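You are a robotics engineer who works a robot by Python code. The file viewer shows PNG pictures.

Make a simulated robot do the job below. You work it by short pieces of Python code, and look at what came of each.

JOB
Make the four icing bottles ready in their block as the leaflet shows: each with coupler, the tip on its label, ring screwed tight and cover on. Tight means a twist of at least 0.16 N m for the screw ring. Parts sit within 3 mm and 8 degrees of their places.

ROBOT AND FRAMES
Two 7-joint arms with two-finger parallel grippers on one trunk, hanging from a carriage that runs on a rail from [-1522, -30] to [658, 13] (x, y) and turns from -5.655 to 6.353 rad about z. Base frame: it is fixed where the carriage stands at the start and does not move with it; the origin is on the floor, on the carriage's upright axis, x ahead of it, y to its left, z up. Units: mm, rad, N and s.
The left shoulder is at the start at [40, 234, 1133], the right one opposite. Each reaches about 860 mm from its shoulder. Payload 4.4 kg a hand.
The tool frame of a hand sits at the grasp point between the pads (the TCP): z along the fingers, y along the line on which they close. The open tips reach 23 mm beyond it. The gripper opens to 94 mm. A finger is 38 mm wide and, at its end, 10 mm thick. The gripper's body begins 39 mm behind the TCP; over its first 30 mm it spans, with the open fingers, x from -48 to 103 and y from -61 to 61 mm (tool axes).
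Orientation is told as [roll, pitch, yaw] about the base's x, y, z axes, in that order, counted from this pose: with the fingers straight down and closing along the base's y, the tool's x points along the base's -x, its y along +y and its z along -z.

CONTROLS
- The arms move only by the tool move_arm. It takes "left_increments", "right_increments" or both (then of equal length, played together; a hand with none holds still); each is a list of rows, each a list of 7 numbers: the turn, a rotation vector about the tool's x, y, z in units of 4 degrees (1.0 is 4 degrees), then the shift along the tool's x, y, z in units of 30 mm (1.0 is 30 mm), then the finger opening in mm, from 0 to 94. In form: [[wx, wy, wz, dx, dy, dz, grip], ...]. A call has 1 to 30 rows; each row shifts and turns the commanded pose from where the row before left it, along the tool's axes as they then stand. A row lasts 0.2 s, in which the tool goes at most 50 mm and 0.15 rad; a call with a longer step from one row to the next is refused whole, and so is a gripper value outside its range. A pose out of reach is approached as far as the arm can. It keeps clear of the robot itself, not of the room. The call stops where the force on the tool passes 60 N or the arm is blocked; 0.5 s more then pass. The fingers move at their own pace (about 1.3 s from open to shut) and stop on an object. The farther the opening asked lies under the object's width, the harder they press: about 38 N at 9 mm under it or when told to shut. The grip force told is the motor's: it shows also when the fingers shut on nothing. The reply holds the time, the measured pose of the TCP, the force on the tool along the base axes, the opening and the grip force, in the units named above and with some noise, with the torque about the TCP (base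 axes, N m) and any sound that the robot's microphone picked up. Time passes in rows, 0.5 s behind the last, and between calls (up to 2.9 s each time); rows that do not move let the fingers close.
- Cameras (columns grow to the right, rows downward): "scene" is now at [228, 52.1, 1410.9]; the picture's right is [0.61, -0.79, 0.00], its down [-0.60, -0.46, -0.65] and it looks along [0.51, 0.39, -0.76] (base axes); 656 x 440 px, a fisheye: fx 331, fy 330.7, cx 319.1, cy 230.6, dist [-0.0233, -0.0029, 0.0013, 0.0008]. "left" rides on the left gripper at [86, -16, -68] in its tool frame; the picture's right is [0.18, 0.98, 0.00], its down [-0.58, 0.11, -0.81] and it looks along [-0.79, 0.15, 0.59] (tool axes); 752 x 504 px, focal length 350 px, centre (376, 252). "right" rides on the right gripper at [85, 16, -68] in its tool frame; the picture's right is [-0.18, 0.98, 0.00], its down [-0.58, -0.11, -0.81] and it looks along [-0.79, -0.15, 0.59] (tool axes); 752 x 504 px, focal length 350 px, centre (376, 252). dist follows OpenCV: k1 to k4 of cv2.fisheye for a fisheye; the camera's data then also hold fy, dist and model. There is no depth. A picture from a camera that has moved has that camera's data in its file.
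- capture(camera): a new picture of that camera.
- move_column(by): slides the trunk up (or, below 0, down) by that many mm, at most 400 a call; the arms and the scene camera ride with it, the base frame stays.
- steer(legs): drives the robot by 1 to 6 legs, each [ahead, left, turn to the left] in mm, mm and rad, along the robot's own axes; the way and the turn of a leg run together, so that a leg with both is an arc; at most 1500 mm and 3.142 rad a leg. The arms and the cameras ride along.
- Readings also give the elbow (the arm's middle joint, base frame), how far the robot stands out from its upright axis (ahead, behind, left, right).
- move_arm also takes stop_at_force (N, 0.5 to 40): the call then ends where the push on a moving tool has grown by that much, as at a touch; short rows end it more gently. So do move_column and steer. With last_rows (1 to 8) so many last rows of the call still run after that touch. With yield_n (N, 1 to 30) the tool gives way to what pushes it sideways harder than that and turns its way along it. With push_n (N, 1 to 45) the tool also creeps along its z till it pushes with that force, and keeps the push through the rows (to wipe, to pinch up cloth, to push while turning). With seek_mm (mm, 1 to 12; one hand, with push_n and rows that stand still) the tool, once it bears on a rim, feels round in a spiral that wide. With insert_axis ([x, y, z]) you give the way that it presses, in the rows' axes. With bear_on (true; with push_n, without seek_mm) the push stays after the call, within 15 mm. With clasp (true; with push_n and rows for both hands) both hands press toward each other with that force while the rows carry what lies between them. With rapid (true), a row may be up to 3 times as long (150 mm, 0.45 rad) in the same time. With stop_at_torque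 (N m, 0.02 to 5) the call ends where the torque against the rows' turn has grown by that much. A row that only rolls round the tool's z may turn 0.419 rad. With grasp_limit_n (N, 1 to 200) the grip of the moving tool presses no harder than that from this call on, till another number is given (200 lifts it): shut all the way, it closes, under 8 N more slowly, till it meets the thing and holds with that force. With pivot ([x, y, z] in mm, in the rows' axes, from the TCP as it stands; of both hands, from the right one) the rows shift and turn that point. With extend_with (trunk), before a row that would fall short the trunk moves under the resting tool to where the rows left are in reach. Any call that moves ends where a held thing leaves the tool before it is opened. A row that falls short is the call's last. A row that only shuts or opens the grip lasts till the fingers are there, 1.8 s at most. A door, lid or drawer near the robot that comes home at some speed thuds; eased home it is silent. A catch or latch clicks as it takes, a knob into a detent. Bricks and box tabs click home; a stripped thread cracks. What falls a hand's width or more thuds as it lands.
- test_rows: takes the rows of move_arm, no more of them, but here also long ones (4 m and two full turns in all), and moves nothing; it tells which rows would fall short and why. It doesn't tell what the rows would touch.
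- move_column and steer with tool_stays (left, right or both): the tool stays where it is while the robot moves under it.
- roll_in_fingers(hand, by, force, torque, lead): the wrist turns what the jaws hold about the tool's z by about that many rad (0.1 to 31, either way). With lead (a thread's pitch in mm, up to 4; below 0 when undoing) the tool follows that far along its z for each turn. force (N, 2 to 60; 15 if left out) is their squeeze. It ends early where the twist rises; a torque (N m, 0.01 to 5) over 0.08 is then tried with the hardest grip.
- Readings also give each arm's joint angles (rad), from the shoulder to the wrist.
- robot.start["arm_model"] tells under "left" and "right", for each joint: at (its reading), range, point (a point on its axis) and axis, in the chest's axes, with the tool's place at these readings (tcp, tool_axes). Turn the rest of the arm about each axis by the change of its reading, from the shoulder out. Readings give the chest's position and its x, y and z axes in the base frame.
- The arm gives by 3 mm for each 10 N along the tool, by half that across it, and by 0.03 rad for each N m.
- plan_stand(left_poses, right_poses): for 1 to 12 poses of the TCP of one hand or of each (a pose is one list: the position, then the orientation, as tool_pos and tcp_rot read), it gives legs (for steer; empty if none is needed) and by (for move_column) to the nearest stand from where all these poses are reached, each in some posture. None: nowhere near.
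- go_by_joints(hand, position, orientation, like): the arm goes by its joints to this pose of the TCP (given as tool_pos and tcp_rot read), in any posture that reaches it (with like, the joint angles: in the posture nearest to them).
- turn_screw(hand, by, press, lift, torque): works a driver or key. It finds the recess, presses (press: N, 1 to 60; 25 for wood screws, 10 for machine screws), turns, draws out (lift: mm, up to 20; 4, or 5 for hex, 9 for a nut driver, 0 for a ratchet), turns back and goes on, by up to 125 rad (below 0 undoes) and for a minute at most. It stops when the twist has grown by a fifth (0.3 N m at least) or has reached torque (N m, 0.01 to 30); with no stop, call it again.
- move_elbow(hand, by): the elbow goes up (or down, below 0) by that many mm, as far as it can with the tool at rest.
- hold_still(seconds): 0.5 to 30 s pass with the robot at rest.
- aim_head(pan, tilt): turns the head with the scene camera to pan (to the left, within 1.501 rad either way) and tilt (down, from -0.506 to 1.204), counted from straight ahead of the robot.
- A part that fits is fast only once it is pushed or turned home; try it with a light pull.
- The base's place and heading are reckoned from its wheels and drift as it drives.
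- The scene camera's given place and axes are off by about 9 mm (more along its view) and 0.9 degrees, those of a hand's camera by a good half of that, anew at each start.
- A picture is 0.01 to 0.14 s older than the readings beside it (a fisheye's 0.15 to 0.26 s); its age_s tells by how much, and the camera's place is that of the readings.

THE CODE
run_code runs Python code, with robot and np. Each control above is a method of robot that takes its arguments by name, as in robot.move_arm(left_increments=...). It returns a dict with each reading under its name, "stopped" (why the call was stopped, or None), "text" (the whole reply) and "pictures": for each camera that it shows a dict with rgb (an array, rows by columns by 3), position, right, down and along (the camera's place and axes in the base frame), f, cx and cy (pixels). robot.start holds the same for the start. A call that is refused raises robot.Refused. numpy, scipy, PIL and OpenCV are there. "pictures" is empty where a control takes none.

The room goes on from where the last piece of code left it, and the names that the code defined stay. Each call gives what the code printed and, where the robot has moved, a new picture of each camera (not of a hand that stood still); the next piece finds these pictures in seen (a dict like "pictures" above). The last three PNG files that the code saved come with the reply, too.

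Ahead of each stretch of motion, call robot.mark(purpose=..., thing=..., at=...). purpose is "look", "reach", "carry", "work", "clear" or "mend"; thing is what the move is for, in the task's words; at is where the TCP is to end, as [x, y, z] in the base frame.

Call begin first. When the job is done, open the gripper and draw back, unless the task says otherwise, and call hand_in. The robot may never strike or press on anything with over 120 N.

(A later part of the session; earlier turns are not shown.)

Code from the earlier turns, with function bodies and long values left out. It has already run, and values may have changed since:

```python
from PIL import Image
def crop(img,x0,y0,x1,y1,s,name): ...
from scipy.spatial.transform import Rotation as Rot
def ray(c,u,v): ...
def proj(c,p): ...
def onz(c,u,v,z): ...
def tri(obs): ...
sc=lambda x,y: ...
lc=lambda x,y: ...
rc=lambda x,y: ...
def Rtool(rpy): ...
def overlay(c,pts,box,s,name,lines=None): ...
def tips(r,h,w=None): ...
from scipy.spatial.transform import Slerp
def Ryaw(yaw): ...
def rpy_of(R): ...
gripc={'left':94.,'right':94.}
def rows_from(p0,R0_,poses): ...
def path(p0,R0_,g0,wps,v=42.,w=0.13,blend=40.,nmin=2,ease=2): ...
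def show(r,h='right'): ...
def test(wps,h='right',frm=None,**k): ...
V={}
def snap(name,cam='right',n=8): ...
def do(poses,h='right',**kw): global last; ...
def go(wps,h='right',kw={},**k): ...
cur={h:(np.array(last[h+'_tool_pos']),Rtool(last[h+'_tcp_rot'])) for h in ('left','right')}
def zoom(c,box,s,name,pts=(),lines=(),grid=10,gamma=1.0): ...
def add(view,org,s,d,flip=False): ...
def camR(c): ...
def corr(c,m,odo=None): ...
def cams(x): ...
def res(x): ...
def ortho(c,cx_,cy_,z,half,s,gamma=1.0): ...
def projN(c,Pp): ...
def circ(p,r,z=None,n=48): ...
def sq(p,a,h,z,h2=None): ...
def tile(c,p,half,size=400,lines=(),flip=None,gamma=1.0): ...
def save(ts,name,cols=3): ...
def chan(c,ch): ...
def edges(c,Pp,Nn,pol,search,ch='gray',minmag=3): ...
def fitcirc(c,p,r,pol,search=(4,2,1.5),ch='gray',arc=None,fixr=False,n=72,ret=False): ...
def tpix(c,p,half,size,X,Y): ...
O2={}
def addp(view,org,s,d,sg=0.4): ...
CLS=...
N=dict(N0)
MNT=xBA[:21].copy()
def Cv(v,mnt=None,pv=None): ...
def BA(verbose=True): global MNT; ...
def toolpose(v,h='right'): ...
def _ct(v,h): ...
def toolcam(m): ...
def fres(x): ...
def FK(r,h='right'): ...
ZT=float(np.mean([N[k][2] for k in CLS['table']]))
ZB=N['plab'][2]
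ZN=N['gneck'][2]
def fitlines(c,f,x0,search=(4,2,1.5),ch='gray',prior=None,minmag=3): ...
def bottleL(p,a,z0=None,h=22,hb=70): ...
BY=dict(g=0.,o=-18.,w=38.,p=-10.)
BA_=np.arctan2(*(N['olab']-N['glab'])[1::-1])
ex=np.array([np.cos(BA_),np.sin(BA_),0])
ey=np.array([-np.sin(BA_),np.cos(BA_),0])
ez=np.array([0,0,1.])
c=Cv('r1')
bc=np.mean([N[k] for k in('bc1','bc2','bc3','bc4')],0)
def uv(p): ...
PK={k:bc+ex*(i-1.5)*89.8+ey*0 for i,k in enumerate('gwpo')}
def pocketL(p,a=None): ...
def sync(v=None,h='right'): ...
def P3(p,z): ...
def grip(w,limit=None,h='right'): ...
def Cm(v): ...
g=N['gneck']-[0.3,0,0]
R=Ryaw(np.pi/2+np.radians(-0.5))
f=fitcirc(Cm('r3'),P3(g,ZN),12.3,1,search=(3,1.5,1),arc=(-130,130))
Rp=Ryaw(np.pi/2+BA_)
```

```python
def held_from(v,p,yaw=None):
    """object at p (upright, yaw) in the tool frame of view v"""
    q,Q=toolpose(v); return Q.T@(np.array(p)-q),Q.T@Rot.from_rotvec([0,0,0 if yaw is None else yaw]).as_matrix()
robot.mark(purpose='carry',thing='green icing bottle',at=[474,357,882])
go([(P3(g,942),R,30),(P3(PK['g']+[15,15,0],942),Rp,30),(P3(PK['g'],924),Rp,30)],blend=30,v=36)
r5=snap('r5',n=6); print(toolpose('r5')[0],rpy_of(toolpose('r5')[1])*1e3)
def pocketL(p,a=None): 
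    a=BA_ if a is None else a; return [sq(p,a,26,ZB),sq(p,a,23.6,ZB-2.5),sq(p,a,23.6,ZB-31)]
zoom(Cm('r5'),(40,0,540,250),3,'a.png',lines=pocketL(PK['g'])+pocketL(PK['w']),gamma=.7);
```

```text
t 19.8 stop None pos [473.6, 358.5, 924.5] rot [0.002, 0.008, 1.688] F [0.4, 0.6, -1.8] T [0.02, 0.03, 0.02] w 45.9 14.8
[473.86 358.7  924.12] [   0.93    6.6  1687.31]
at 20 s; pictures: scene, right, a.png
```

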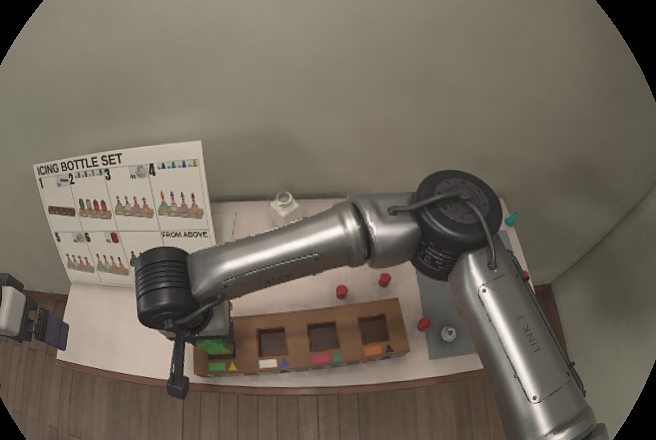

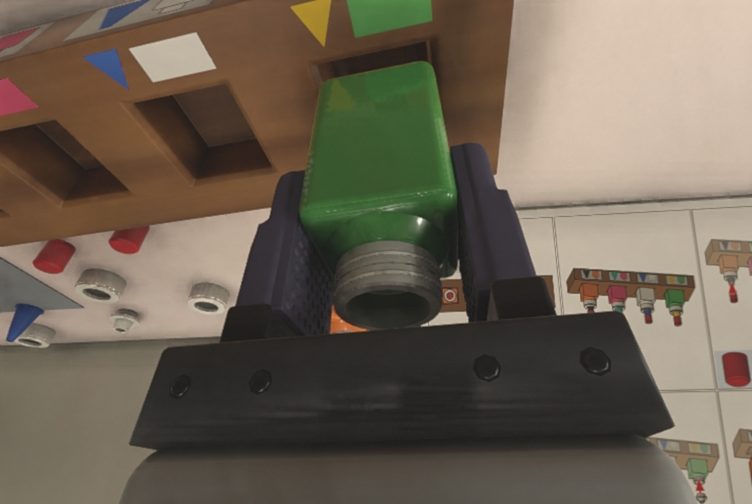

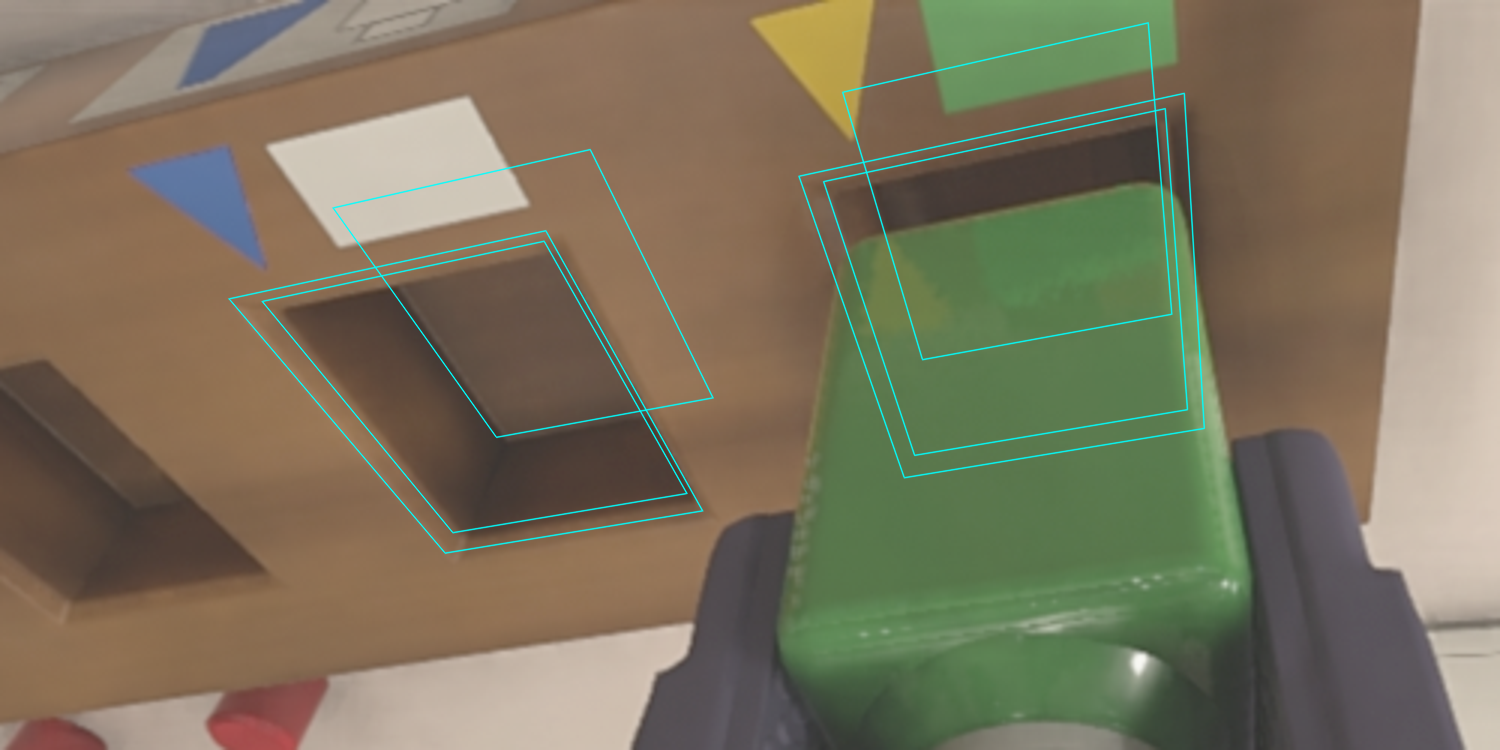

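```python
c=Cm('r5')
for pp in([(265,145),(471,95),(530,206),(339,248)],[(128,171),(229,145),(267,271)]):
    Q=np.array([onz(c,40+a/3,b/3,ZB) for a,b in pp]); m=Q.mean(0); print(m,np.c_[(Q-m)@ex,(Q-m)@ey].ravel())
c=Cm('r1')
for pp in([(555,70),(686,38),(686,99),(561,131)],[(471,91),(536,73),(508,148)]):
    Q=np.array([onz(c,280+a/3,b/3,ZB) for a,b in pp]); m=Q.mean(0); print(m,np.c_[(Q-m)@ex,(Q-m)@ey].ravel())
SH={'lab':np.array([[-15,-8],[15,-8],[15,8],[-15,8.]]),'tri':np.array([[-8,-5.5],[8,-5.5],[0,11.]])}
LCH=dict(glab=([-1,1,0],-1),wlab=([.3,.3,.4],-1),plab=([1,-1,0],-1),olab=([1,0,-.5],-1),ytri=([.5,.5,-.5],-1),btri=([-1,0,1],-1),ttri=([-1,1,0],-1),ktri=([1,0,0],1))
def labpoly(k,x):
    s=SH[k[1:]]*(1+x[2]); return np.array([x[0],x[1],ZB])+s[:,:1]*ex+s[:,1:]*ey
def fitlab(c,k,p=None,search=(7,3,1.5)):
    p=N[k] if p is None else p
    def f(x):
        Q=labpoly(k,x); out=[]
        for i in range(len(Q)):
            a,b=Q[i],Q[(i+1)%len(Q)]; n=np.cross(b-a,ez); out.append((a+(b-a)*.15,b-(b-a)*.15,n/np.linalg.norm(n),LCH[k][1]))
        return out
    x,e,n=fitlines(c,f,[p[0],p[1],0],search,LCH[k][0],prior=np.array([20,20,.03]),minmag=6)
    return np.array([x[0],x[1],ZB]),x[2],e,n
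for v,ks in dict(r5=['wlab','btri','ytri','glab','plab'],r1=['plab','olab','ttri','ktri','btri']).items():
    for k in ks: f=fitlab(Cm(v),k); print(v,k,f,f[0]-N[k])
```

```text
[556.86 330.5  844.01] [ 15.09  -7.09 -15.37  -7.14 -14.96   7.11  15.24   7.11]
[584.82 331.28 844.01] [ 7.94 -5.25 -8.07 -5.42  0.12 10.67]
[646.24 339.07 844.01] [ 15.58  -7.37 -14.78  -6.76 -15.5    7.04  14.71   7.08]
[674.28 339.97 844.01] [ 7.82 -5.15 -7.88 -5.31  0.06 10.46]
r5 wlab (array([557.09, 329.54, 844.01]), np.float64(0.004383428058856545), 0.01848978110412397, [0, 20, 20, 20]) [-0.57  0.91 -0.01]
r5 btri (array([584.92, 331.39, 844.01]), np.float64(-0.0010059483050187995), 0.08647739464724848, [20, 20, 20]) [-1.39  2.15  0.  ]
r5 ytri (array([496.08, 320.5 , 844.01]), np.float64(-0.01255039050064793), 0.09983562899372936, [9, 20, 20]) [-0.98  1.98 -0.02]
r5 glab (array([468.22, 318.7 , 844.01]), np.float64(-0.002490322943226432), 0.009855936471348895, [0, 17, 20, 7]) [-0.43  1.   -0.02]
r5 plab (array([645.9 , 340.39, 844.01]), np.float64(4.396925704597612e-05), 0.06898808311512733, [0, 0, 15, 20]) [-0.95  0.79  0.  ]
r1 plab (array([646.33, 340.22, 844.01]), np.float64(0.0005064040291973348), 0.04872089605971793, [20, 20, 0, 20]) [-0.52  0.62  0.  ]
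r1 olab (array([735.32, 351.22, 844.01]), np.float64(-0.0029832530287967874), 0.03957402098196496, [20, 20, 0, 20]) [-0.64  0.79 -0.02]
r1 ttri (array([674.51, 340.08, 844.01]), np.float64(-0.02655948382296615), 0.04001724598796794, [20, 20, 20]) [-0.51 -0.24 -0.01]
r1 ktri (array([763.55, 350.94, 844.01]), np.float64(-0.03309951618923654), 0.053604017414548025, [20, 20, 20]) [-0.66  0.02  0.02]
r1 btri (array([585.43, 329.03, 844.01]), np.float64(-2.5570131283536303e-06), 0.09720326819575834, [0, 15, 11]) [-0.88 -0.21  0.  ]
at 20 s; pictures: none, as the robot has not moved
```

```python
SH={'lab':np.array([[-15.2,-7.1],[15.2,-7.1],[15.2,7.1],[-15.2,7.1]]),'tri':np.array([[-8,-5.33],[8,-5.33],[0,10.67]])}
def feat(v,ks,name='a.png',add=True,cols=5):
    c=Cv(v); ts=[]
    for k in ks:
        if k in LCH:
            p,s,e,n=fitlab(c,k); ok=min(n)>=8 and e<.2; L=[np.r_[labpoly(k,[p[0],p[1],s]),labpoly(k,[p[0],p[1],s])[:1]]]; sg=.15; info=(round(s,3),round(e,2),n)
        else:
            if k[:3]=='cov': f=fitcirc(c,N[k],10.2,-1,ch='red',arc=(100,260),search=(5,3,2),fixr=True); sg=.5
            else: f=fitcirc(c,N[k],12.2 if 'neck' in k else 12 if 'ring' in k else 4.9,1,search=(5,2.5,1.5,1)); sg=.15
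            if f is None: print(k,'none'); continue
            p=f[0]; ok=f[2]<.15 and f[3]>50; L=[circ(p,f[1])]; info=(round(float(f[1]),2),round(f[2],2),f[3])
        print(v,k,p-N[k],info,'ok' if ok else 'BAD'); ts.append(tile(c,N[k],22,260,L,gamma=.8))
        if ok and add: O2[v,k]=(*proj(c,p),sg)
    return ts
ts=feat('r1',['plab','olab','ttri','ktri'])+feat('r5',['wlab','btri','ytri','ring1','ring2','coupA'])+feat('r3',['cov1','cov2','ring2','coupA'])
save(ts,'a.png',5)
BA()
print({k:np.round(v,1).tolist() for k,v in N.items()}); print(toolcam(MNT[12:18])['position'])
```

```text
r1 plab [0.38 0.31 0.  ] (np.float64(-0.012), 0.08, [20, 20, 20, 20]) ok
r1 olab [ 0.34  0.33 -0.02] (np.float64(-0.016), 0.01, [20, 20, 20, 20]) ok
r1 ttri [ 0.3   0.28 -0.01] (np.float64(-0.01), 0.01, [20, 20, 20]) ok
r1 ktri [0.21 0.48 0.02] (np.float64(-0.015), 0.08, [20, 20, 20]) ok
r5 wlab [-0.69  1.9  -0.01] (np.float64(-0.009), 0.09, [20, 20, 20, 20]) ok
r5 btri [-1.38  2.07  0.  ] (np.float64(0.013), 0.04, [20, 20, 20]) ok
r5 ytri [-0.97  1.89 -0.02] (np.float64(0.002), 0.0, [9, 20, 20]) ok
r5 ring1 [-0.42  1.78  0.  ] (11.84, 0.01, 72) ok
r5 ring2 [-0.53  1.7   0.  ] (11.9, 0.08, 72) ok
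r5 coupA [-1.06  1.38  0.  ] (4.85, 0.09, 72) ok
r3 cov1 [-0.8 -0.9  0. ] (10.2, 0.09, 72) ok
r3 cov2 [-0.36 -0.48  0.  ] (10.2, 0.31, 72) BAD
r3 ring2 [-0.84 -0.99  0.  ] (12.15, 0.08, 72) ok
r3 coupA [-1.24 -1.48  0.  ] (4.92, 0.09, 72) ok
mount 0 [  0.69   1.03 -10.25] [-0.58 -0.51 -0.76] sd [1.46 1.59 1.66] [0.15 0.16 0.16]
mount 1 [-2.34  9.21 17.62] [-0.26  0.2   0.73] sd [2.36 2.11 2.05] [0.21 0.23 0.22]
mount 2 [-1.52 -3.54 -2.7 ] [-0.4  -0.46  0.37] sd [0.4  0.78 0.73] [0.12 0.14 0.12]
l0 [-0.02  0.07  0.13] [-0.03  0.02  0.08] med 0.54 [('bc2', 1.2)]
r0 [ 0.07  0.05 -0.16] [ 0.04 -0.02  0.04] med 0.63 [('cov3', 1.4), ('ring3', 1.6)]
r1 [-0.14 -0.11  0.19] [-0.11 -0.05  0.06] med 0.10 []
r2 [ 0.52 -0.3  -0.05] [ 0.    0.03 -0.03] med 0.03 []
r3 [-0.17  0.61  0.35] [-0.01  0.02 -0.02] med 0.03 []
r5 [-0.29 -0.55 -0.71] [ 0.03 -0.02 -0.01] med 0.02 []
s0 [ 0.06 -0.13 -0.58] [-0.01 -0.04 -0.21] med 0.42 [('oneck', 1.3)]
s1 [1.01 0.21 0.15] [-0.02  0.29  0.36] med 0.35 []
s2 [-1.04 -0.03  0.25] [-0.02 -0.28 -0.2 ] med 0.25 []
{'bc1': [413.9, 402.9, 843.5], 'bc2': [426.4, 300.8, 843.5], 'bc3': [800.8, 345.7, 843.5], 'bc3b': [800.9, 345.7, 802.5], 'bc4': [788.8, 447.0, 843.6], 'btip': [906.4, 607.3, 842.4], 'btri': [585.6, 330.1, 843.6], 'coupA': [800.8, 630.1, 822.3], 'coupB': [892.4, 378.8, 822.5], 'coupC': [892.8, 534.3, 822.6], 'cov1': [688.5, 474.2, 822.4], 'cov2': [774.3, 497.7, 822.5], 'cov3': [841.2, 402.8, 822.3], 'cov4': [1100.9, 486.0, 822.5], 'glab': [468.3, 318.6, 843.6], 'gneck': [628.2, 505.2, 893.4], 'ktip': [1000.8, 449.3, 842.4], 'ktri': [764.1, 351.3, 843.6], 'leaf': [457.9, 478.9, 801.4], 'matBL': [843.4, 609.6, 802.3], 'matFL': [849.3, 333.1, 802.4], 'olab': [736.0, 350.7, 843.6], 'oneck': [514.9, 536.9, 893.3], 'plab': [646.8, 340.1, 843.6], 'ring1':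 [676.8, 588.6, 818.3], 'ring2': [774.0, 553.8, 818.2], 'ring3': [1081.8, 394.3, 818.3], 'ring4': [950.9, 666.1, 818.1], 'tcorner': [1126.1, 715.9, 802.4], 'ttip': [1116.2, 637.4, 842.2], 'ttri': [674.9, 340.7, 843.6], 'wlab': [557.5, 329.3, 843.6], 'wneck': [577.6, 639.2, 893.6], 'ytip': [1064.1, 657.2, 842.3], 'ytri': [496.5, 319.4, 843.6], 'coupD': [1080.3, 329.8, 822.4], 'pneck': [952.2, 550.8, 893.4]}
[ 89.88  15.09 -67.14]
at 20 s; pictures: a.png
```

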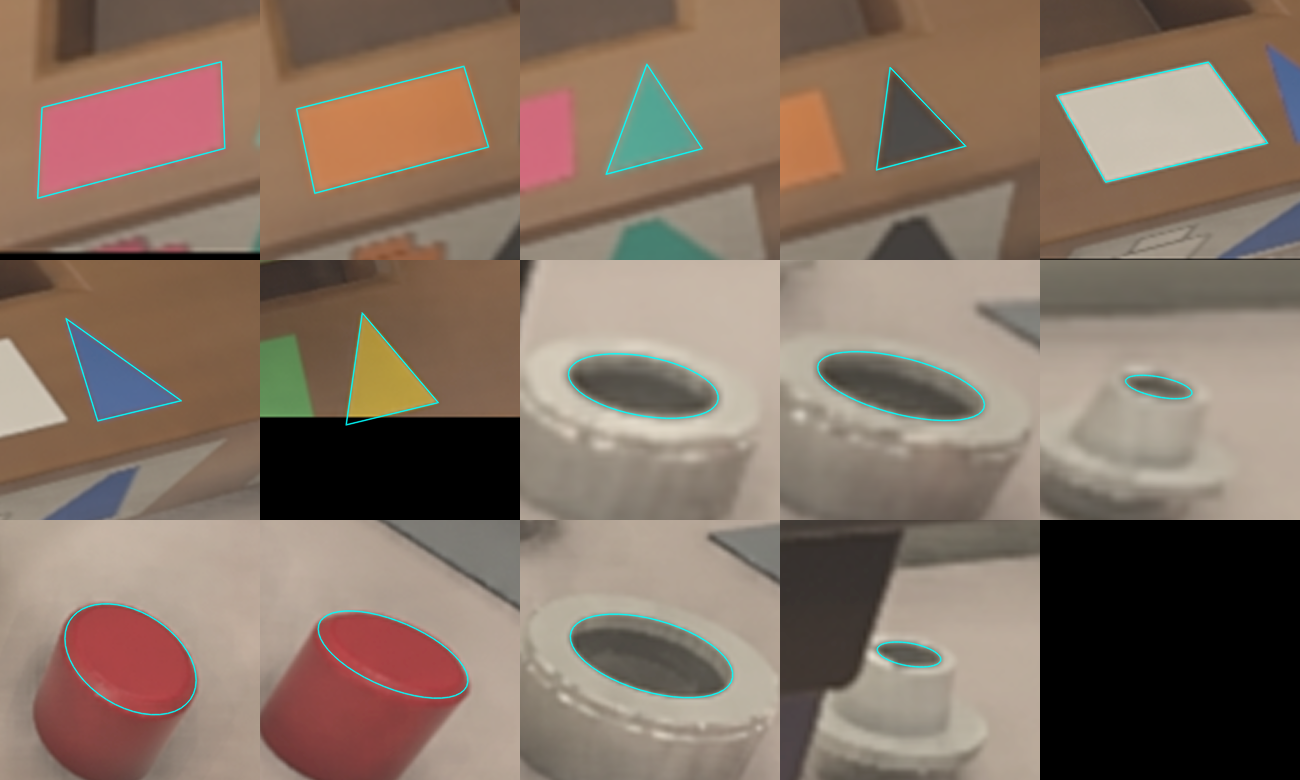

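```python
def truepose(v):
    c=Cv(v); t=toolcam(MNT[12:18]); R=camR(c)@camR(t).T; return c['position']-R@t['position'],R
def upd():
    global ZT,ZB,BA_,ex,ey,PK
    ZT=float(np.mean([N[k][2] for k in CLS['table']])); ZB=float(N['plab'][2])
    T=np.array([N[k] for k in('ytri','btri','ttri','ktri')]); d=np.polyfit(np.arange(4),T[:,:2],1)[0]; BA_=np.arctan2(d[1],d[0])
    ex=np.array([np.cos(BA_),np.sin(BA_),0]); ey=np.array([-np.sin(BA_),np.cos(BA_),0])
    PK={k:P3(t-18.15*ex+41.2*ey,ZB) for k,t in zip('gwpo',T)}
upd(); print(BA_,PK)
q,Q=truepose('r3'); hb=Q.T@(P3(N['gneck'],ZT)-q); print('r3',q,hb)
q,Q=truepose('r5'); print('r5',q,rpy_of(Q)*1e3); hb[1]=0
bb=q+Q@hb; print('bottle bottom',bb,'pocket',PK['g'])
zoom(Cv('r5'),(40,0,540,250),3,'a.png',lines=pocketL(PK['g'])[:2]+pocketL(PK['w'])+[sq(bb,rpy_of(Q)[2],23,bb[2])],gamma=.7);
```

```text
0.11861583424928936 {'g': array([473.61, 358.12, 843.57]), 'w': array([562.73, 368.85, 843.57]), 'p': array([651.99, 379.43, 843.57]), 'o': array([741.2 , 390.03, 843.57])}
r3 [627.81 504.88 871.41] [ 0.07 -0.34 69.01]
r5 [474.13 357.75 924.06] [   0.59    7.14 1687.12]
bottle bottom [474.15 357.19 855.05] pocket [473.61 358.12 843.57]
at 20 s; pictures: a.png
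```

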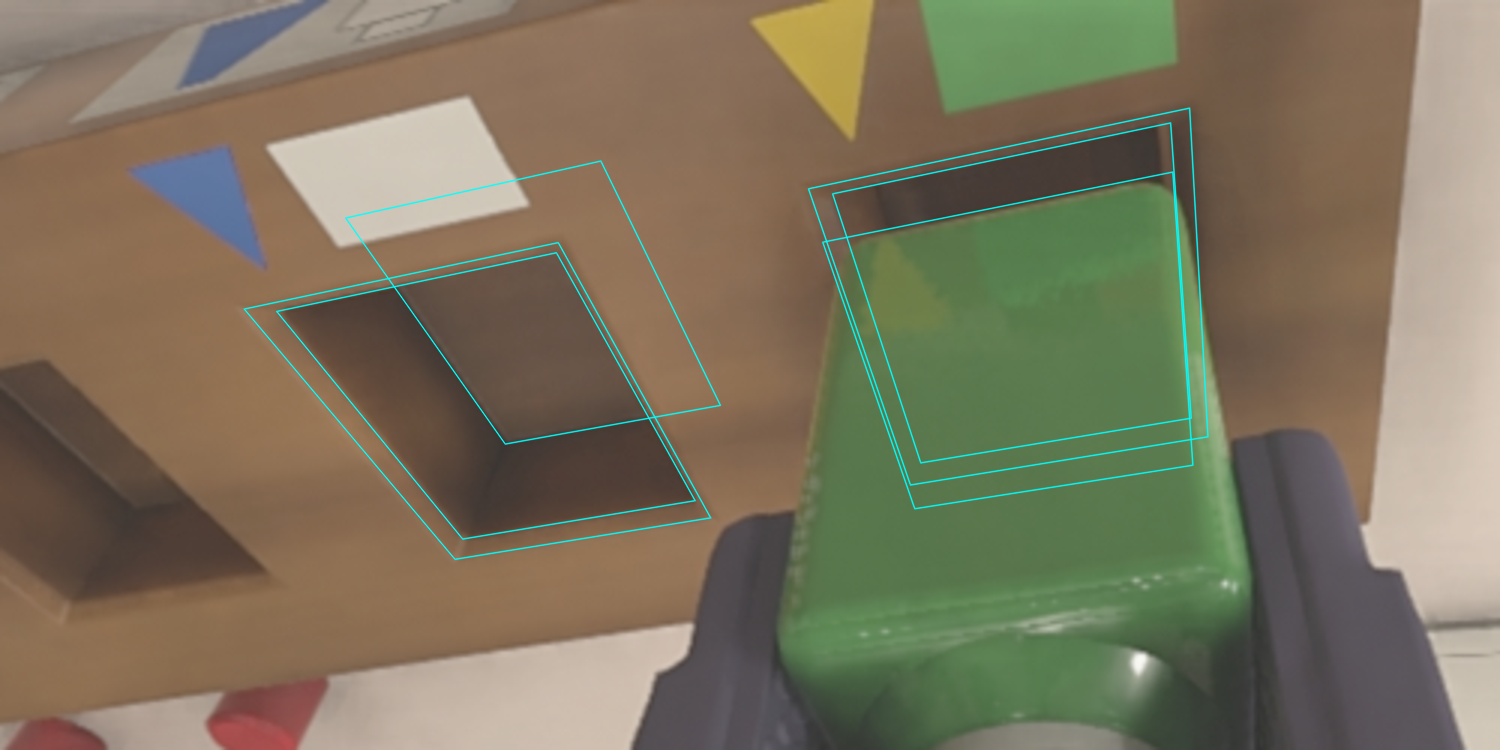

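```python
cur['right']=truepose('r5')
Rp=Rtool([0,0.002,np.pi/2+BA_])
t=PK['g']+[0,0.2,0]
robot.mark(purpose='carry',thing='green icing bottle',at=[473.6,358.3,881.5])
r=go([(P3(t,916),Rp,30),(P3(t,878),Rp,30)],v=5,blend=0,ease=0,kw=dict(stop_at_force=6))
r6=snap('r6',n=4); print(toolpose('r6')[0],rpy_of(toolpose('r6')[1])*1e3); print(r['text'][:300])
```

```text
t 22.5 stop stopped in row 10 (right hand): the force on the tool changed by as much as was asked; the commanded pose now lies on the row's line, as far along as the tool got pos [473.9, 360.8, 882.8] rot [0.001, -0.002, 1.696] F [-0.1, 0.6, -2.1] T [-0.01, 0.0, 0.02] w 45.9 15.0
[474.5  358.91 884.35] [   1.12   -3.13 1697.29]
clock: 22.5
left_tool_pos: [246.9, 293.2, 1071.4]
left_tcp_rot: [-0.001, 0.0, 1.64]
left_force: [-0.8, 0.2, 0.6]
left_torque: [0.01, 0.02, 0.01]
left_grip_width: 94.0
left_finger_force: 0.0
left_joint angles: [0.099, 1.756, 0.169, 2.367, 1.892, -1.625, 0.81]
left_elbow: [49.7, 34.4, 1203.9]
right_to
at 22 s; pictures: scene, right
```

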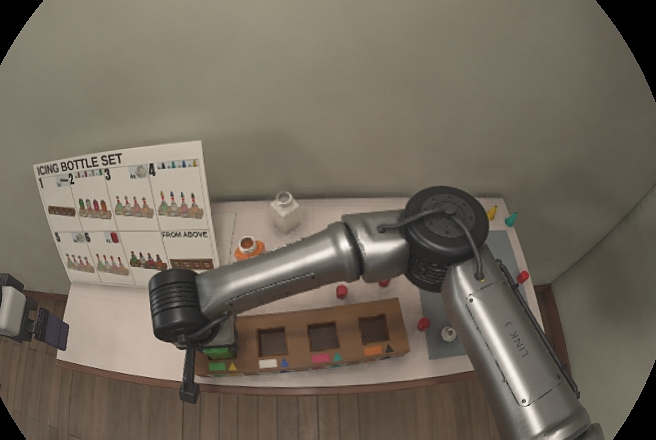

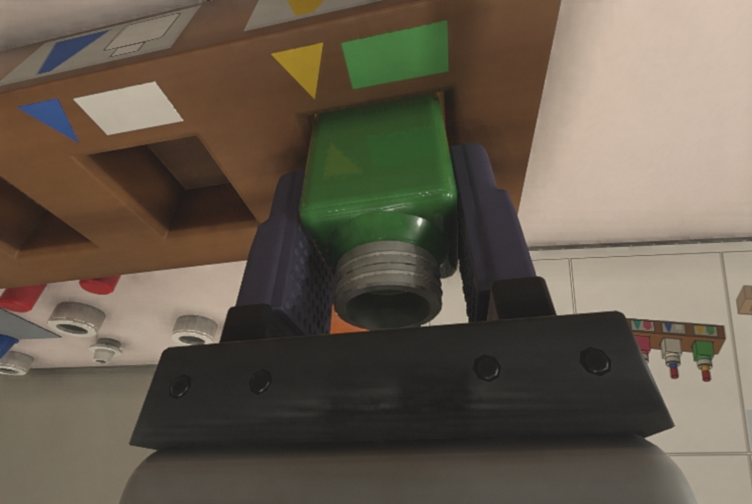

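```python
print('leaf top R',tri([(Cv('s1'),418.6,187.5),(Cv('s2'),201,141),(Cv('r1'),691.5,424)]))
print('leaf top L',tri([(Cv('s1'),252.7,105.5),(Cv('s2'),33,164),(Cv('s0'),15,261)]))
print('base',onz(Cv('s1'),210+958/5-.5,95+847/5-.5,ZT),onz(Cv('s2'),180+224/4-.5,205+33/4-.5,ZT))
for u,v in ((690,0),(645,105)): print('baseboard',onz(Cv('r0b'),u,v,0))
for u,v in((320,264),(420,253),(620,230),(740,214)): print('table edge',onz(Cv('r2'),u,v,ZT))
# wall from the baseboard's top edge: assume heights
for zb in(70,80,90,100): print(zb,onz(Cv('r0b'),716,0,zb),onz(Cv('r0b'),656,125,zb))
s6=snap('s6','scene',4)
a=zoom(Cv('s2'),(245,130,365,300),6,'a.png',gamma=.7); b=zoom(Cv('s6'),(140,250,260,420),6,'a.png',gamma=.7); Image.fromarray(np.hstack([a,b])).save('a.png')
zoom(Cv('s1'),(80,95,240,285),6,'b.png',gamma=.7);
```

```text
leaf top R (array([ 457.24,  627.68, 1063.52]), [1.4, 1.7, 0.5])
leaf top L (array([  38.97,  627.47, 1063.22]), [1.3, 1.7, 0.5])
base [457.05 665.81 802.4 ] [457.77 668.19 802.4 ]
baseboard [735.64 704.63   0.  ]
baseboard [1056.5  713.5    0. ]
table edge [722.94 704.54 802.4 ]
table edge [617.09 704.67 802.4 ]
table edge [431.61 703.32 802.4 ]
table edge [336.43 699.33 802.4 ]
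70 [715.37 722.39  70.  ] [1092.56  732.85   70.  ]
80 [710.48 714.86  80.  ] [1084.1   725.22   80.  ]
90 [705.6  707.33  90.  ] [1075.65  717.58   90.  ]
100 [700.71 699.8  100.  ] [1067.2   709.95  100.  ]
at 22 s; pictures: a.png, b.png
```

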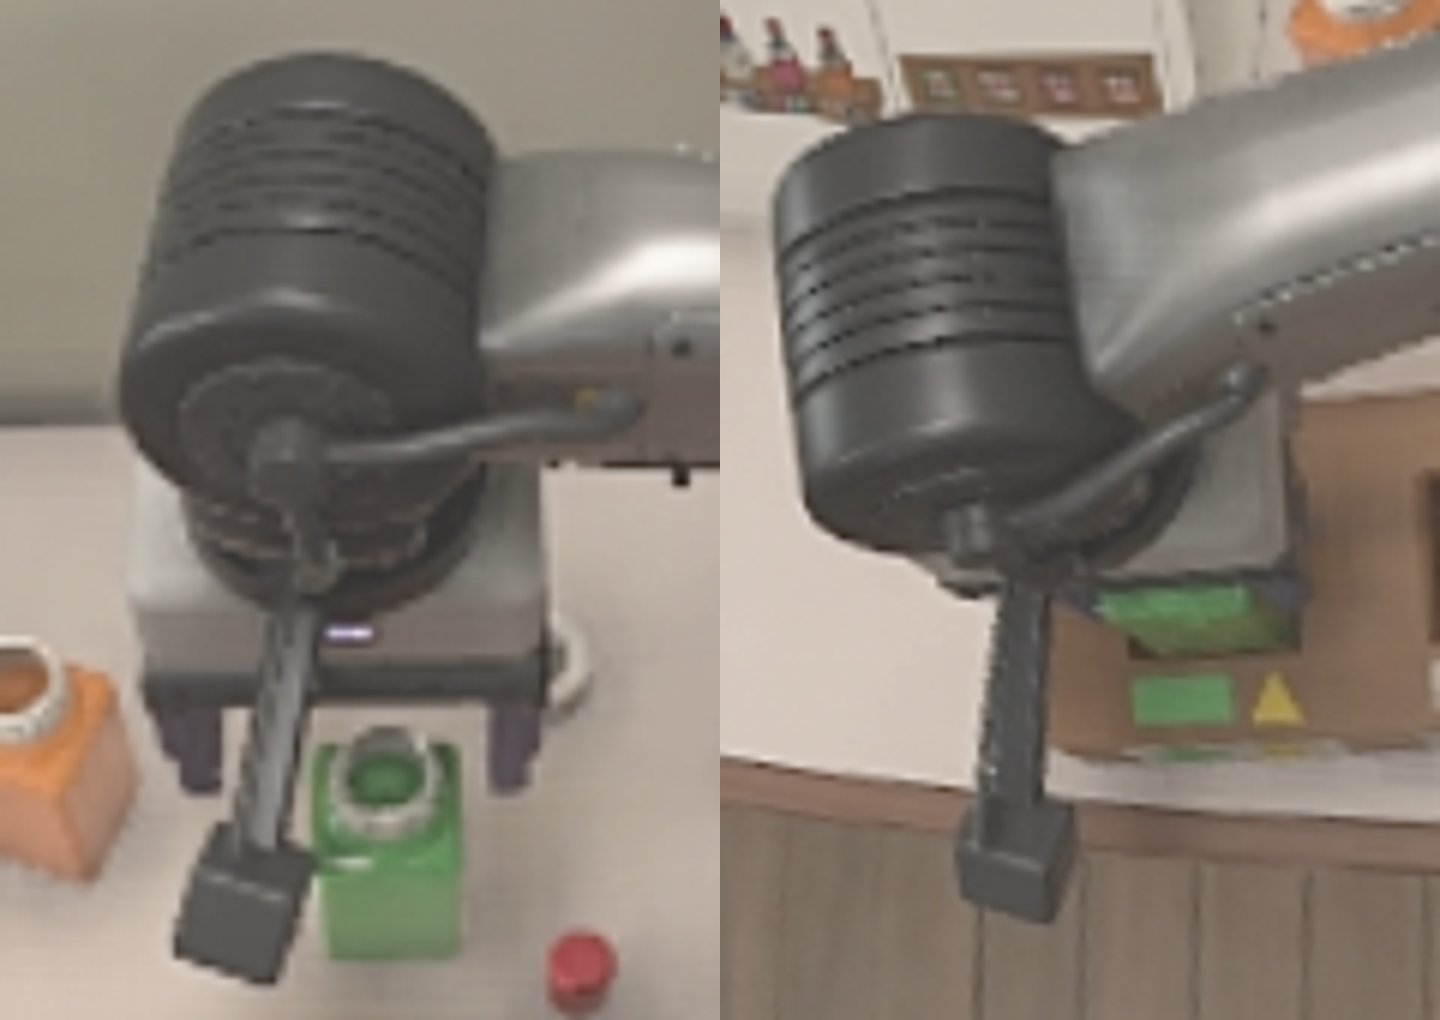

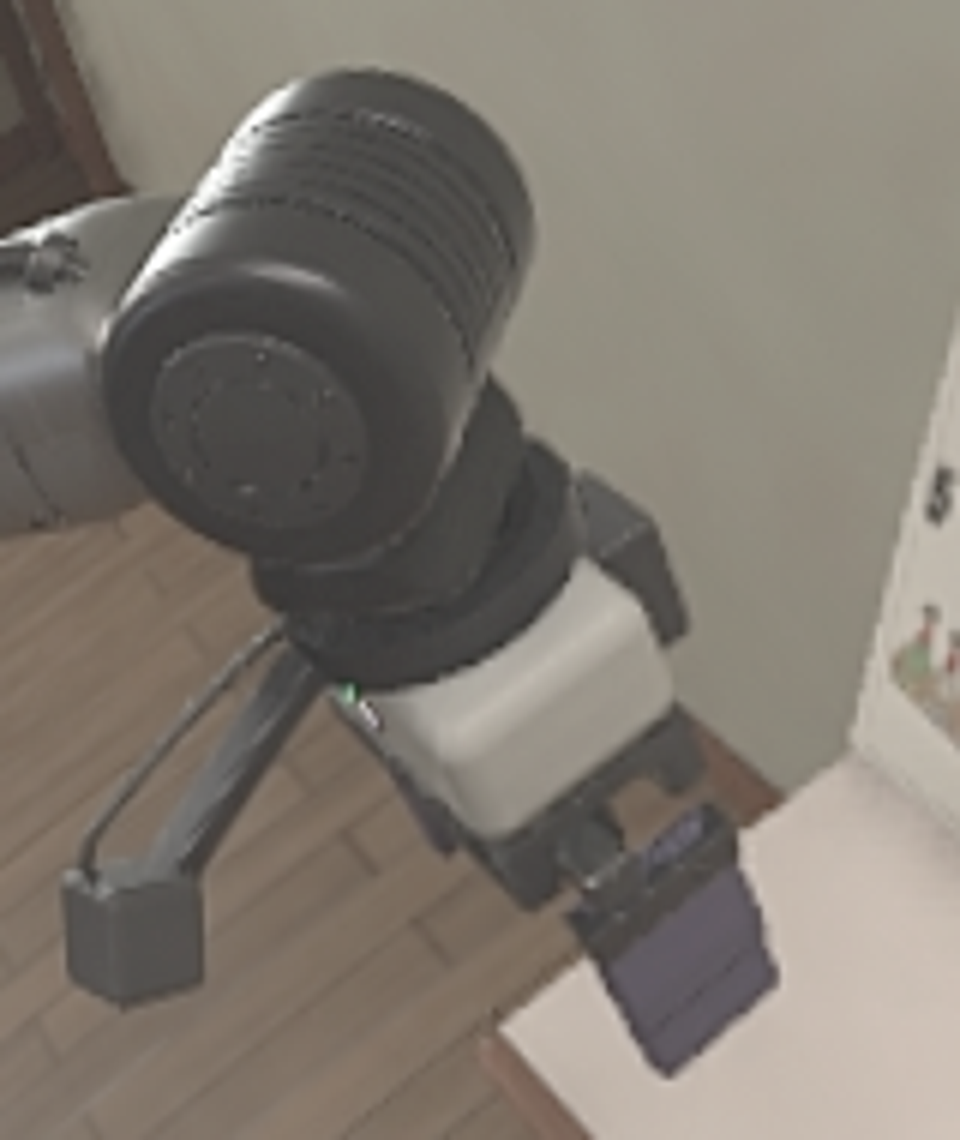

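```python
def boxpts(x0,x1,y0,y1,z0,z1,st=6):
    g=[np.linspace(a,b,max(2,int((b-a)/st)+1)) for a,b in((x0,x1),(y0,y1),(z0,z1))]
    G=np.stack(np.meshgrid(*g,indexing='ij'),-1).reshape(-1,3)
    m=(np.isin(G[:,0],(x0,x1))|np.isin(G[:,1],(y0,y1))|np.isin(G[:,2],(z0,z1))); return G[m]
_s=np.random.RandomState(0).randn(400,3); _s/=np.linalg.norm(_s,axis=1)[:,None]
BODY=dict(house=boxpts(-35,35,-58,58,-110,-39),box=boxpts(-62,-30,-22,22,-95,-52),cam=boxpts(72,108,-4,36,-92,-50),wrist=_s*58+[0,0,-162])
def handpts(w):
    d=dict(BODY); d['fing']=np.vstack([boxpts(-19,19,w/2,w/2+10,8,23,4),boxpts(-19,19,w/2,w/2+16,-39,8,5)]); d['fing']=np.vstack([d['fing'],d['fing']*[1,-1,1]]); return d
def sdbox(Pp,c,R,h):
    q=np.abs((Pp-c)@R)-h; return np.linalg.norm(np.maximum(q,0),axis=1)+np.minimum(q.max(1),0)
def sdcyl(Pp,c,r,z0,z1):
    q=np.c_[np.hypot(Pp[:,0]-c[0],Pp[:,1]-c[1])-r,np.abs(Pp[:,2]-(z0+z1)/2)-(z1-z0)/2]; return np.linalg.norm(np.maximum(q,0),axis=1)+np.minimum(q.max(1),0)
Rz=lambda a:Rot.from_rotvec([0,0,a]).as_matrix()
OB={}
def setbottle(k,p,a,z0): OB[k+'body']=('b',P3(p,z0+36),Rz(a),np.array([23,23,36.])); OB[k+'neck']=('c',p,16.5,z0,z0+91)
OB['leaf']=('b',np.array([248,553,932.5]),Rot.from_rotvec([np.arctan2(261,149),0,0]).as_matrix(),np.array([210,151,2.]))
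OB['wall']=('b',np.array([650,713+500,1000.]),Rz(.02),np.array([3000,500,1000.])); OB['table']=('b',np.array([590,497,ZT-20]),Rz(.02),np.array([545,208,20.]))
OB['block']=('b',P3((PK['w']+PK['p'])/2,(ZT+ZB)/2),Rz(BA_),np.array([189,51,(ZB-ZT)/2])); OB['lefthand']=('c',(247,270),125,1045,1300)
for k in 'owp': setbottle(k,N[k+'neck'],np.radians(BY[k]),ZT)
ZF=ZB-30; setbottle('g',PK['g'],BA_,ZF)
for cl,r_ in(('ring',20),('cov',10.5),('coup',16),('tip',14)):
    for k in CLS[cl]: OB[k]=('c',N[k],r_,ZT,N[k][2])
def clear(poses,skip=(),held=None,top=4):
    best={}; p0,R0_=cur['right']; w0=gripc['right']; seq=[]
    for p,R,w in poses:
        sl=Slerp([0,1],Rot.from_matrix([R0_,R]))
        for t in(.33,.67,1): seq.append((p0+(p-p0)*t,sl(t).as_matrix(),w))
        p0,R0_=p,R
    for i,(p,R,w) in enumerate(seq):
        d=handpts(w if held is None else held[1])
        if held is not None: d['held']=held[0]
        for part,Q in d.items():
            W=p+Q@R.T
            for k,o in OB.items():
                if k in skip or (part,k) in skip: continue
                m=(sdbox(W,*o[1:]) if o[0]=='b' else sdcyl(W,*o[1:])).min()
                if m<best.get((part,k),(1e9,))[0]: best[part,k]=(m,i//3)
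    print('clear:',[(a,b,round(float(v[0]),1),v[1]) for (a,b),v in sorted(best.items(),key=lambda t:t[1][0])[:top]])
def plan(wps,skip=(),held=None,top=4,**k):
    p,R=cur['right']; ps=path(p,R,gripc['right'],wps,**k); r=robot.test_rows(right_increments=rows_from(p,R,ps)); print(len(ps),r['text']); clear(ps,skip,held,top); return ps
def Rt(yaw,tilt=0.): 
    """yaw in rad; tilt in deg leans the wrist toward the camera's side"""
    return Ryaw(yaw)@Rot.from_rotvec([0,-np.radians(tilt),0]).as_matrix()
sync('r6'); p6,R6=cur['right']
Ro=Rt(np.radians(160),20); print(Ro[:,2]); go_=P3(N['oneck'],869)
ps=plan([(P3(p6,945),R6,62),(np.array([540,440,950.]),Rt(np.radians(145),15),62),(go_-Ro[:,2]*68,Ro,62),(go_,Ro,62)],skip=('gbody','gneck'),top=8)
```

```text
[-0.32  0.12 -0.94]
14 every row is in reach
clear: [('fing', 'obody', 7.2, 12), ('fing', 'oneck', 10.8, 11), ('house', 'oneck', 10.8, 13), ('fing', 'leaf', 18.7, 13), ('box', 'leaf', 18.7, 13), ('fing', 'block', 22.3, 0), ('house', 'obody', 25.9, 13), ('box', 'oneck', 34.7, 13)]
at 22 s; pictures: scene
```

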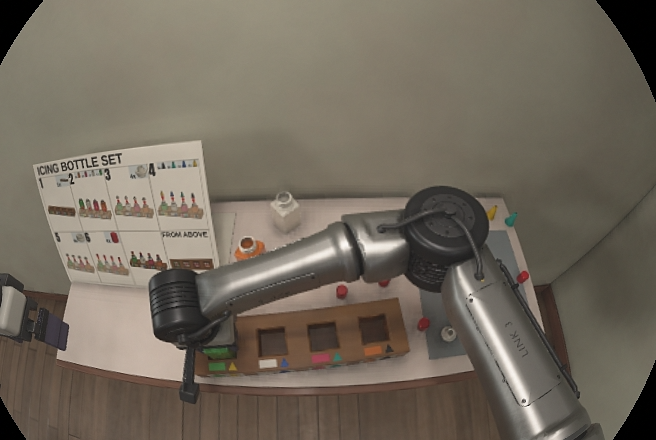

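```python
pd=p6-[0,0,1.8]
robot.mark(purpose='clear',thing='green icing bottle',at=[474,359,945])
do([(pd,R6,30),(pd,R6,62)])
robot.mark(purpose='reach',thing='orange icing bottle',at=[515,537,869])
r=go([(P3(p6,948),R6,62),(np.array([540,440,952.]),Rt(np.radians(145),15),62),(go_-Ro[:,2]*62,Ro,62)]); print(r['right_joint angles'])
r7=snap('r7',n=6); print(toolpose('r7')[0],rpy_of(toolpose('r7')[1])*1e3, go_-Ro[:,2]*62,rpy_of(Ro)*1e3)
save(feat('r7',['oneck','wneck'])+[tile(Cv('r7'),P3(go_,860),60,260,bottleL(N['oneck'],np.radians(-18)))],'a.png',3)
```

```text
t 23.5 stop None pos [475.7, 360.4, 880.6] rot [0.0, -0.001, 1.694] F [-0.1, -0.2, 0.3] T [0.01, -0.04, 0.05] w 61.7 0.2
t 26.5 stop None pos [535.1, 532.0, 926.0] rot [0.0, -0.347, 2.79] F [0.8, -0.1, 0.3] T [0.01, -0.04, -0.02] w 61.7 0.1
[1.497, 0.204, -1.616, 1.581, -1.728, 1.176, -2.892]
[534.36 531.14 927.01] [  -0.08 -345.96 2791.73] [534.81 529.62 927.26] [   0.   -349.07 2792.53]
r7 oneck [-2.1  -0.42  0.  ] (12.49, 0.08, 72) ok
r7 wneck [-1.21  1.08  0.  ] (12.44, 0.08, 72) ok
at 27 s; pictures: scene, right, a.png
```

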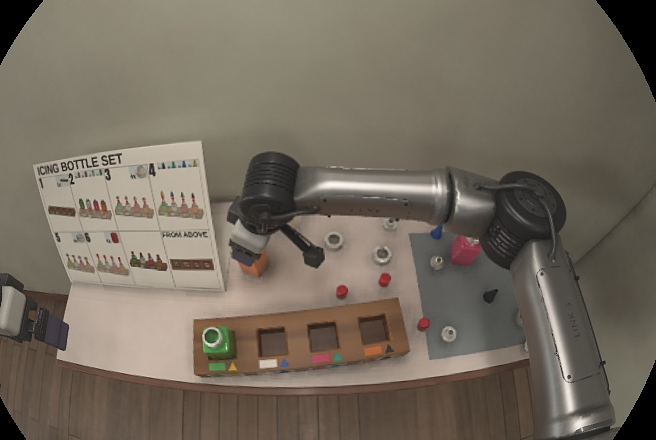

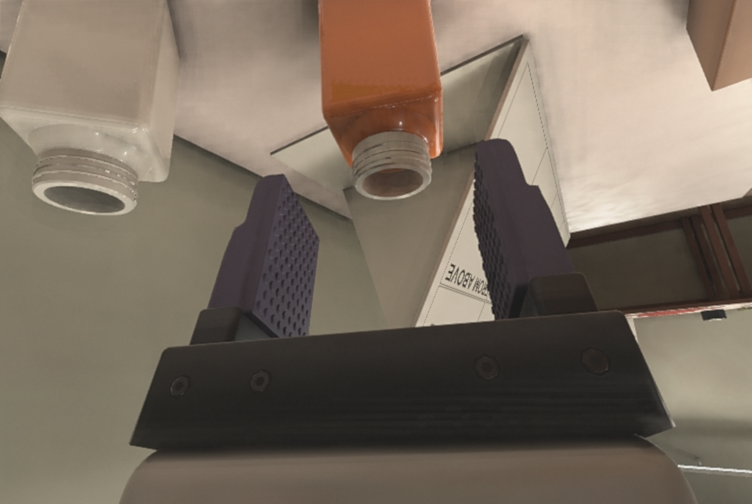

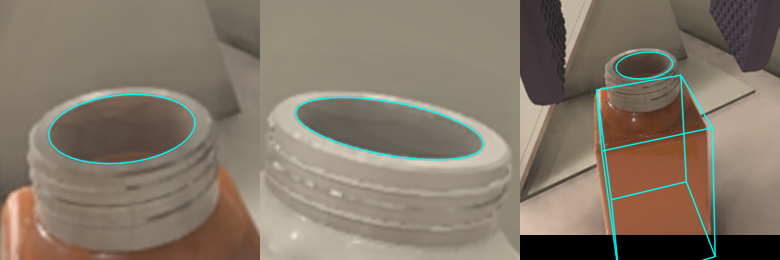

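```python
ts=feat('r6',['wlab','btri','ytri','glab','ring1','ring2'])
O2['r7','leaf']=(525,34,1.); O2['r7','bc1']=(711.5,90.5,.7)
BA(); upd(); print(toolcam(MNT[12:18])['position'],N['oneck'],N['wneck'],ZT,ZB,BA_,PK)
cur['right']=truepose('r7'); print(cur['right'][0])
go_=P3(N['oneck'],869); Ro=Rt(np.radians(161.5),20)
ps=plan([(go_-Ro[:,2]*40,Ro,62),(go_,Ro,62)],v=25,blend=10)
```

```text
r6 wlab [ 0.52  0.46 -0.04] (np.float64(0.004), 0.1, [20, 20, 20, 20]) ok
r6 btri [0.7  0.47 0.02] (np.float64(0.03), 0.07, [20, 20, 20]) ok
r6 ytri [-0.02  0.29 -0.03] (np.float64(0.014), 0.01, [20, 20, 20]) ok
r6 glab [-0.15  0.33 -0.03] (np.float64(-0.003), 0.1, [20, 20, 20, 20]) ok
r6 ring1 [1.23 2.98 0.  ] (11.88, 0.09, 58) ok
r6 ring2 [1.87 2.6  0.  ] (11.98, 0.1, 72) ok
mount 0 [ 0.53  1.35 -9.85] [-0.59 -0.5  -0.77] sd [1.43 1.53 1.54] [0.14 0.15 0.15]
mount 1 [-2.94  9.21 17.97] [-0.27  0.21  0.8 ] sd [2.24 2.07 1.89] [0.21 0.23 0.2 ]
mount 2 [-1.68 -3.74 -2.98] [-0.43 -0.46  0.39] sd [0.36 0.76 0.61] [0.1  0.12 0.1 ]
l0 [-0.02  0.07  0.14] [-0.03  0.02  0.09] med 0.61 [('bc2', 1.3)]
r0 [ 0.06 -0.01 -0.16] [ 0.05 -0.02  0.03] med 0.65 [('cov3', 1.4), ('ring3', 1.5)]
r1 [-0.02 -0.09  0.12] [-0.1  -0.02  0.04] med 0.10 []
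r2 [ 0.56 -0.16 -0.45] [ 0.01  0.05 -0.03] med 0.04 []
r3 [-0.16  0.68  0.18] [-0.03  0.02 -0.04] med 0.03 []
r5 [-0.34 -0.38 -0.99] [ 0.02 -0.   -0.02] med 0.04 []
r6 [-0.14 -0.35  0.48] [ 0.04 -0.05  0.03] med 0.01 []
r7 [-0.33 -0.18  0.18] [-0.04 -0.02  0.03] med 0.17 [('leaf', 1.3)]
s0 [ 0.11 -0.17 -0.52] [ 0.01 -0.04 -0.2 ] med 0.44 [('oneck', 1.3)]
s1 [0.99 0.25 0.14] [-0.03  0.29  0.35] med 0.35 []
s2 [-1.07 -0.01  0.21] [-0.02 -0.28 -0.21] med 0.25 []
[ 90.25  15.   -67.14] [515.17 535.85 894.24] [577.62 638.31 894.26] 802.9478018024689 843.8097777540418 0.11891844657965717 {'g': array([473.73, 357.76, 843.81]), 'w': array([562.87, 368.48, 843.81]), 'p': array([651.88, 379.09, 843.81]), 'o': array([741.05, 389.71, 843.81])}
[534.41 531.52 926.84]
5 every row is in reach
clear: [('fing', 'obody', 6.9, 2), ('house', 'oneck', 11.1, 4), ('fing', 'oneck', 13.6, 4), ('box', 'leaf', 19.3, 4)]
at 27 s; pictures: scene
```

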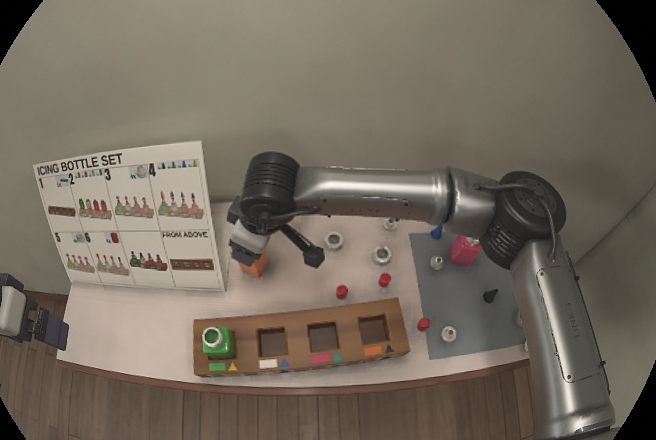

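```python
do(ps); grip(30,limit=18)
r8=snap('r8',n=4); print(toolpose('r8')[0],rpy_of(toolpose('r8')[1])*1e3)
save([tile(Cm('r8'),P3(go_,860),70,700,bottleL(go_,np.radians(-18.5),h=23),gamma=.7)],'a.png',1)
```

```text
t 28.0 stop None pos [514.3, 534.4, 869.7] rot [0.0, -0.354, 2.82] F [-0.2, -1.0, -0.2] T [-0.01, 0.0, 0.0] w 61.7 0.1
t 29.5 stop None pos [514.5, 534.5, 869.6] rot [0.0, -0.354, 2.82] F [-0.3, -0.1, 0.0] T [0.0, 0.03, 0.02] w 45.9 15.3
[514.47 531.87 868.07] [   0.05 -350.43 2820.97]
at 30 s; pictures: scene, right, a.png
```

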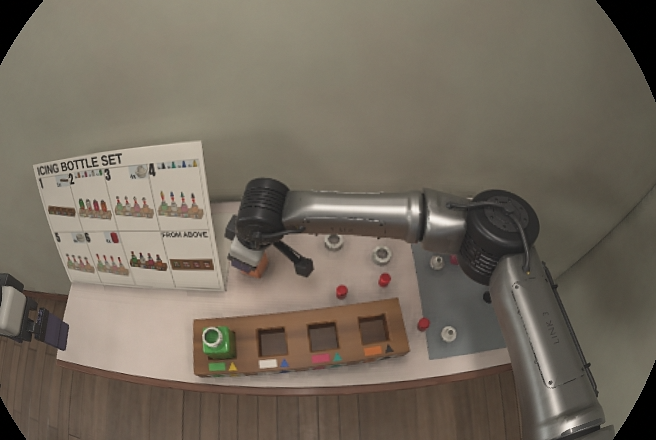

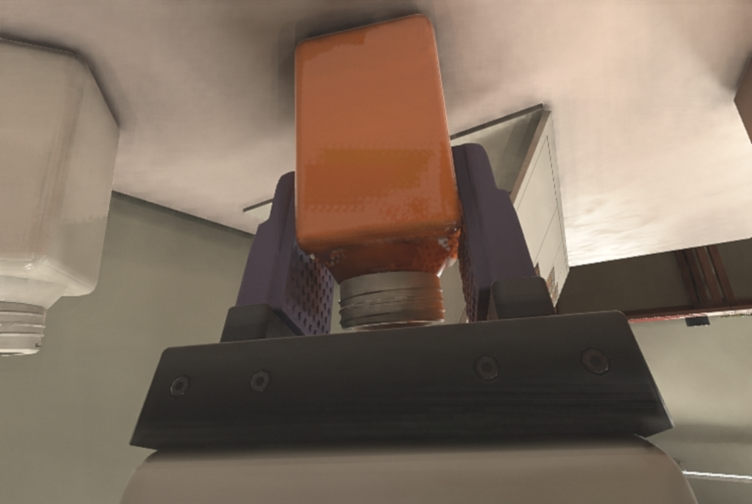

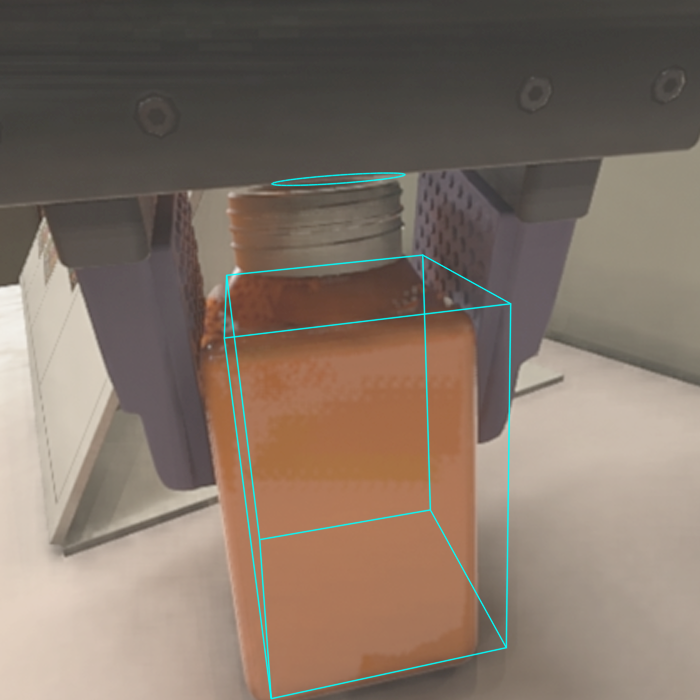

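```python
def rsq(h,rc,n=8):
    out=[]
    for i,(sx,sy) in enumerate(((1,1),(-1,1),(-1,-1),(1,-1))):
        for a in np.linspace(i*np.pi/2,(i+1)*np.pi/2,n): out.append((sx*(h-rc)+rc*np.cos(a),sy*(h-rc)+rc*np.sin(a)))
    return np.array(out)
def tcam(v):
    t=toolcam(MNT[12:18]); t['rgb']=V[v]['rgb']; return t
def bottle_lines(c,o,Rb,h=23.,rc=4.):
    """o: foot centre, Rb: bottle axes (x toward the camera, z up), in the frame of camera c"""
    S=rsq(h,rc); cp=Rb.T@(c['position']-o); ang=np.arctan2(S[:,1]-cp[1],cp[0]-S[:,0]); L=[]
    W=lambda x,y,z:o+Rb@np.array([x,y,z])
    for i,sg in((ang.argmin(),-1),(ang.argmax(),1)): L.append((W(*S[i],6),W(*S[i],42),Rb[:,1]*sg,0))
    L.append((W(h-.6,-14,0.6),W(h-.6,14,0.6),Rb[:,0],0))
    return L
def fitbottle(v,o,Rb,ch,name='a.png'):
    c=tcam(v); f=lambda x:bottle_lines(c,o+Rb@np.array([x[0],x[1],0]),Rb,x[2])
    x,e,n=fitlines(c,f,[0,0,23.],search=(7,3,1.5),ch=ch,prior=np.array([10,10,3]))
    print('fit',x,e,n); im=tile(c,o+Rb[:,2]*35,55,600,[np.array(l[:2]) for l in f(x)],gamma=.7); return o+Rb@np.array([x[0],x[1],0]),im
def bottle_guess(v,p):
    q,Q=toolpose(v); xb=np.cross(Q[:,1],ez); xb/=np.linalg.norm(xb); xb*=np.sign(xb@Q[:,0]); xb=Q.T@xb; xb[1]=0; xb/=np.linalg.norm(xb)
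    zb=Q.T@ez; zb[1]=0; zb/=np.linalg.norm(zb); Rb=np.c_[xb,np.cross(zb,xb),zb]; o=Q.T@(P3(p,ZT)-q); o[1]=0; return o,Rb
o4,Rb4=bottle_guess('r4',N['gneck']); f4,im4=fitbottle('r4',o4,Rb4,[-1,1,0])
o8,Rb8=bottle_guess('r8',N['oneck']); f8,im8=fitbottle('r8',o8,Rb8,[1,0,-1])
print(o4,f4,o8,f8); save([im4,im8],'a.png',2)
c=Cm('r8'); print(proj(c,N['leaf']),proj(c,P3(N['bc1'],ZT)),proj(c,[457.4,667,ZT]),proj(Cv('r7'),[457.4,667,ZT]),proj(Cv('r7'),N['leaf']))
```

```text
fit [ 1.61 -1.22 22.23] 0.16088434417700526 [20, 18, 20]
fit [ 2.86 -0.99 22.3 ] 0.17214395299926255 [20, 20, 20]
[ 0.03  0.   68.08] [ 1.63  1.22 68.07] [21.8   0.   61.37] [24.48  0.99 60.39]
[539.66 110.05] [728.03 104.22] [241.71 214.5 ] [271.11 154.62] [524.52  35.22]
at 30 s; pictures: a.png
```

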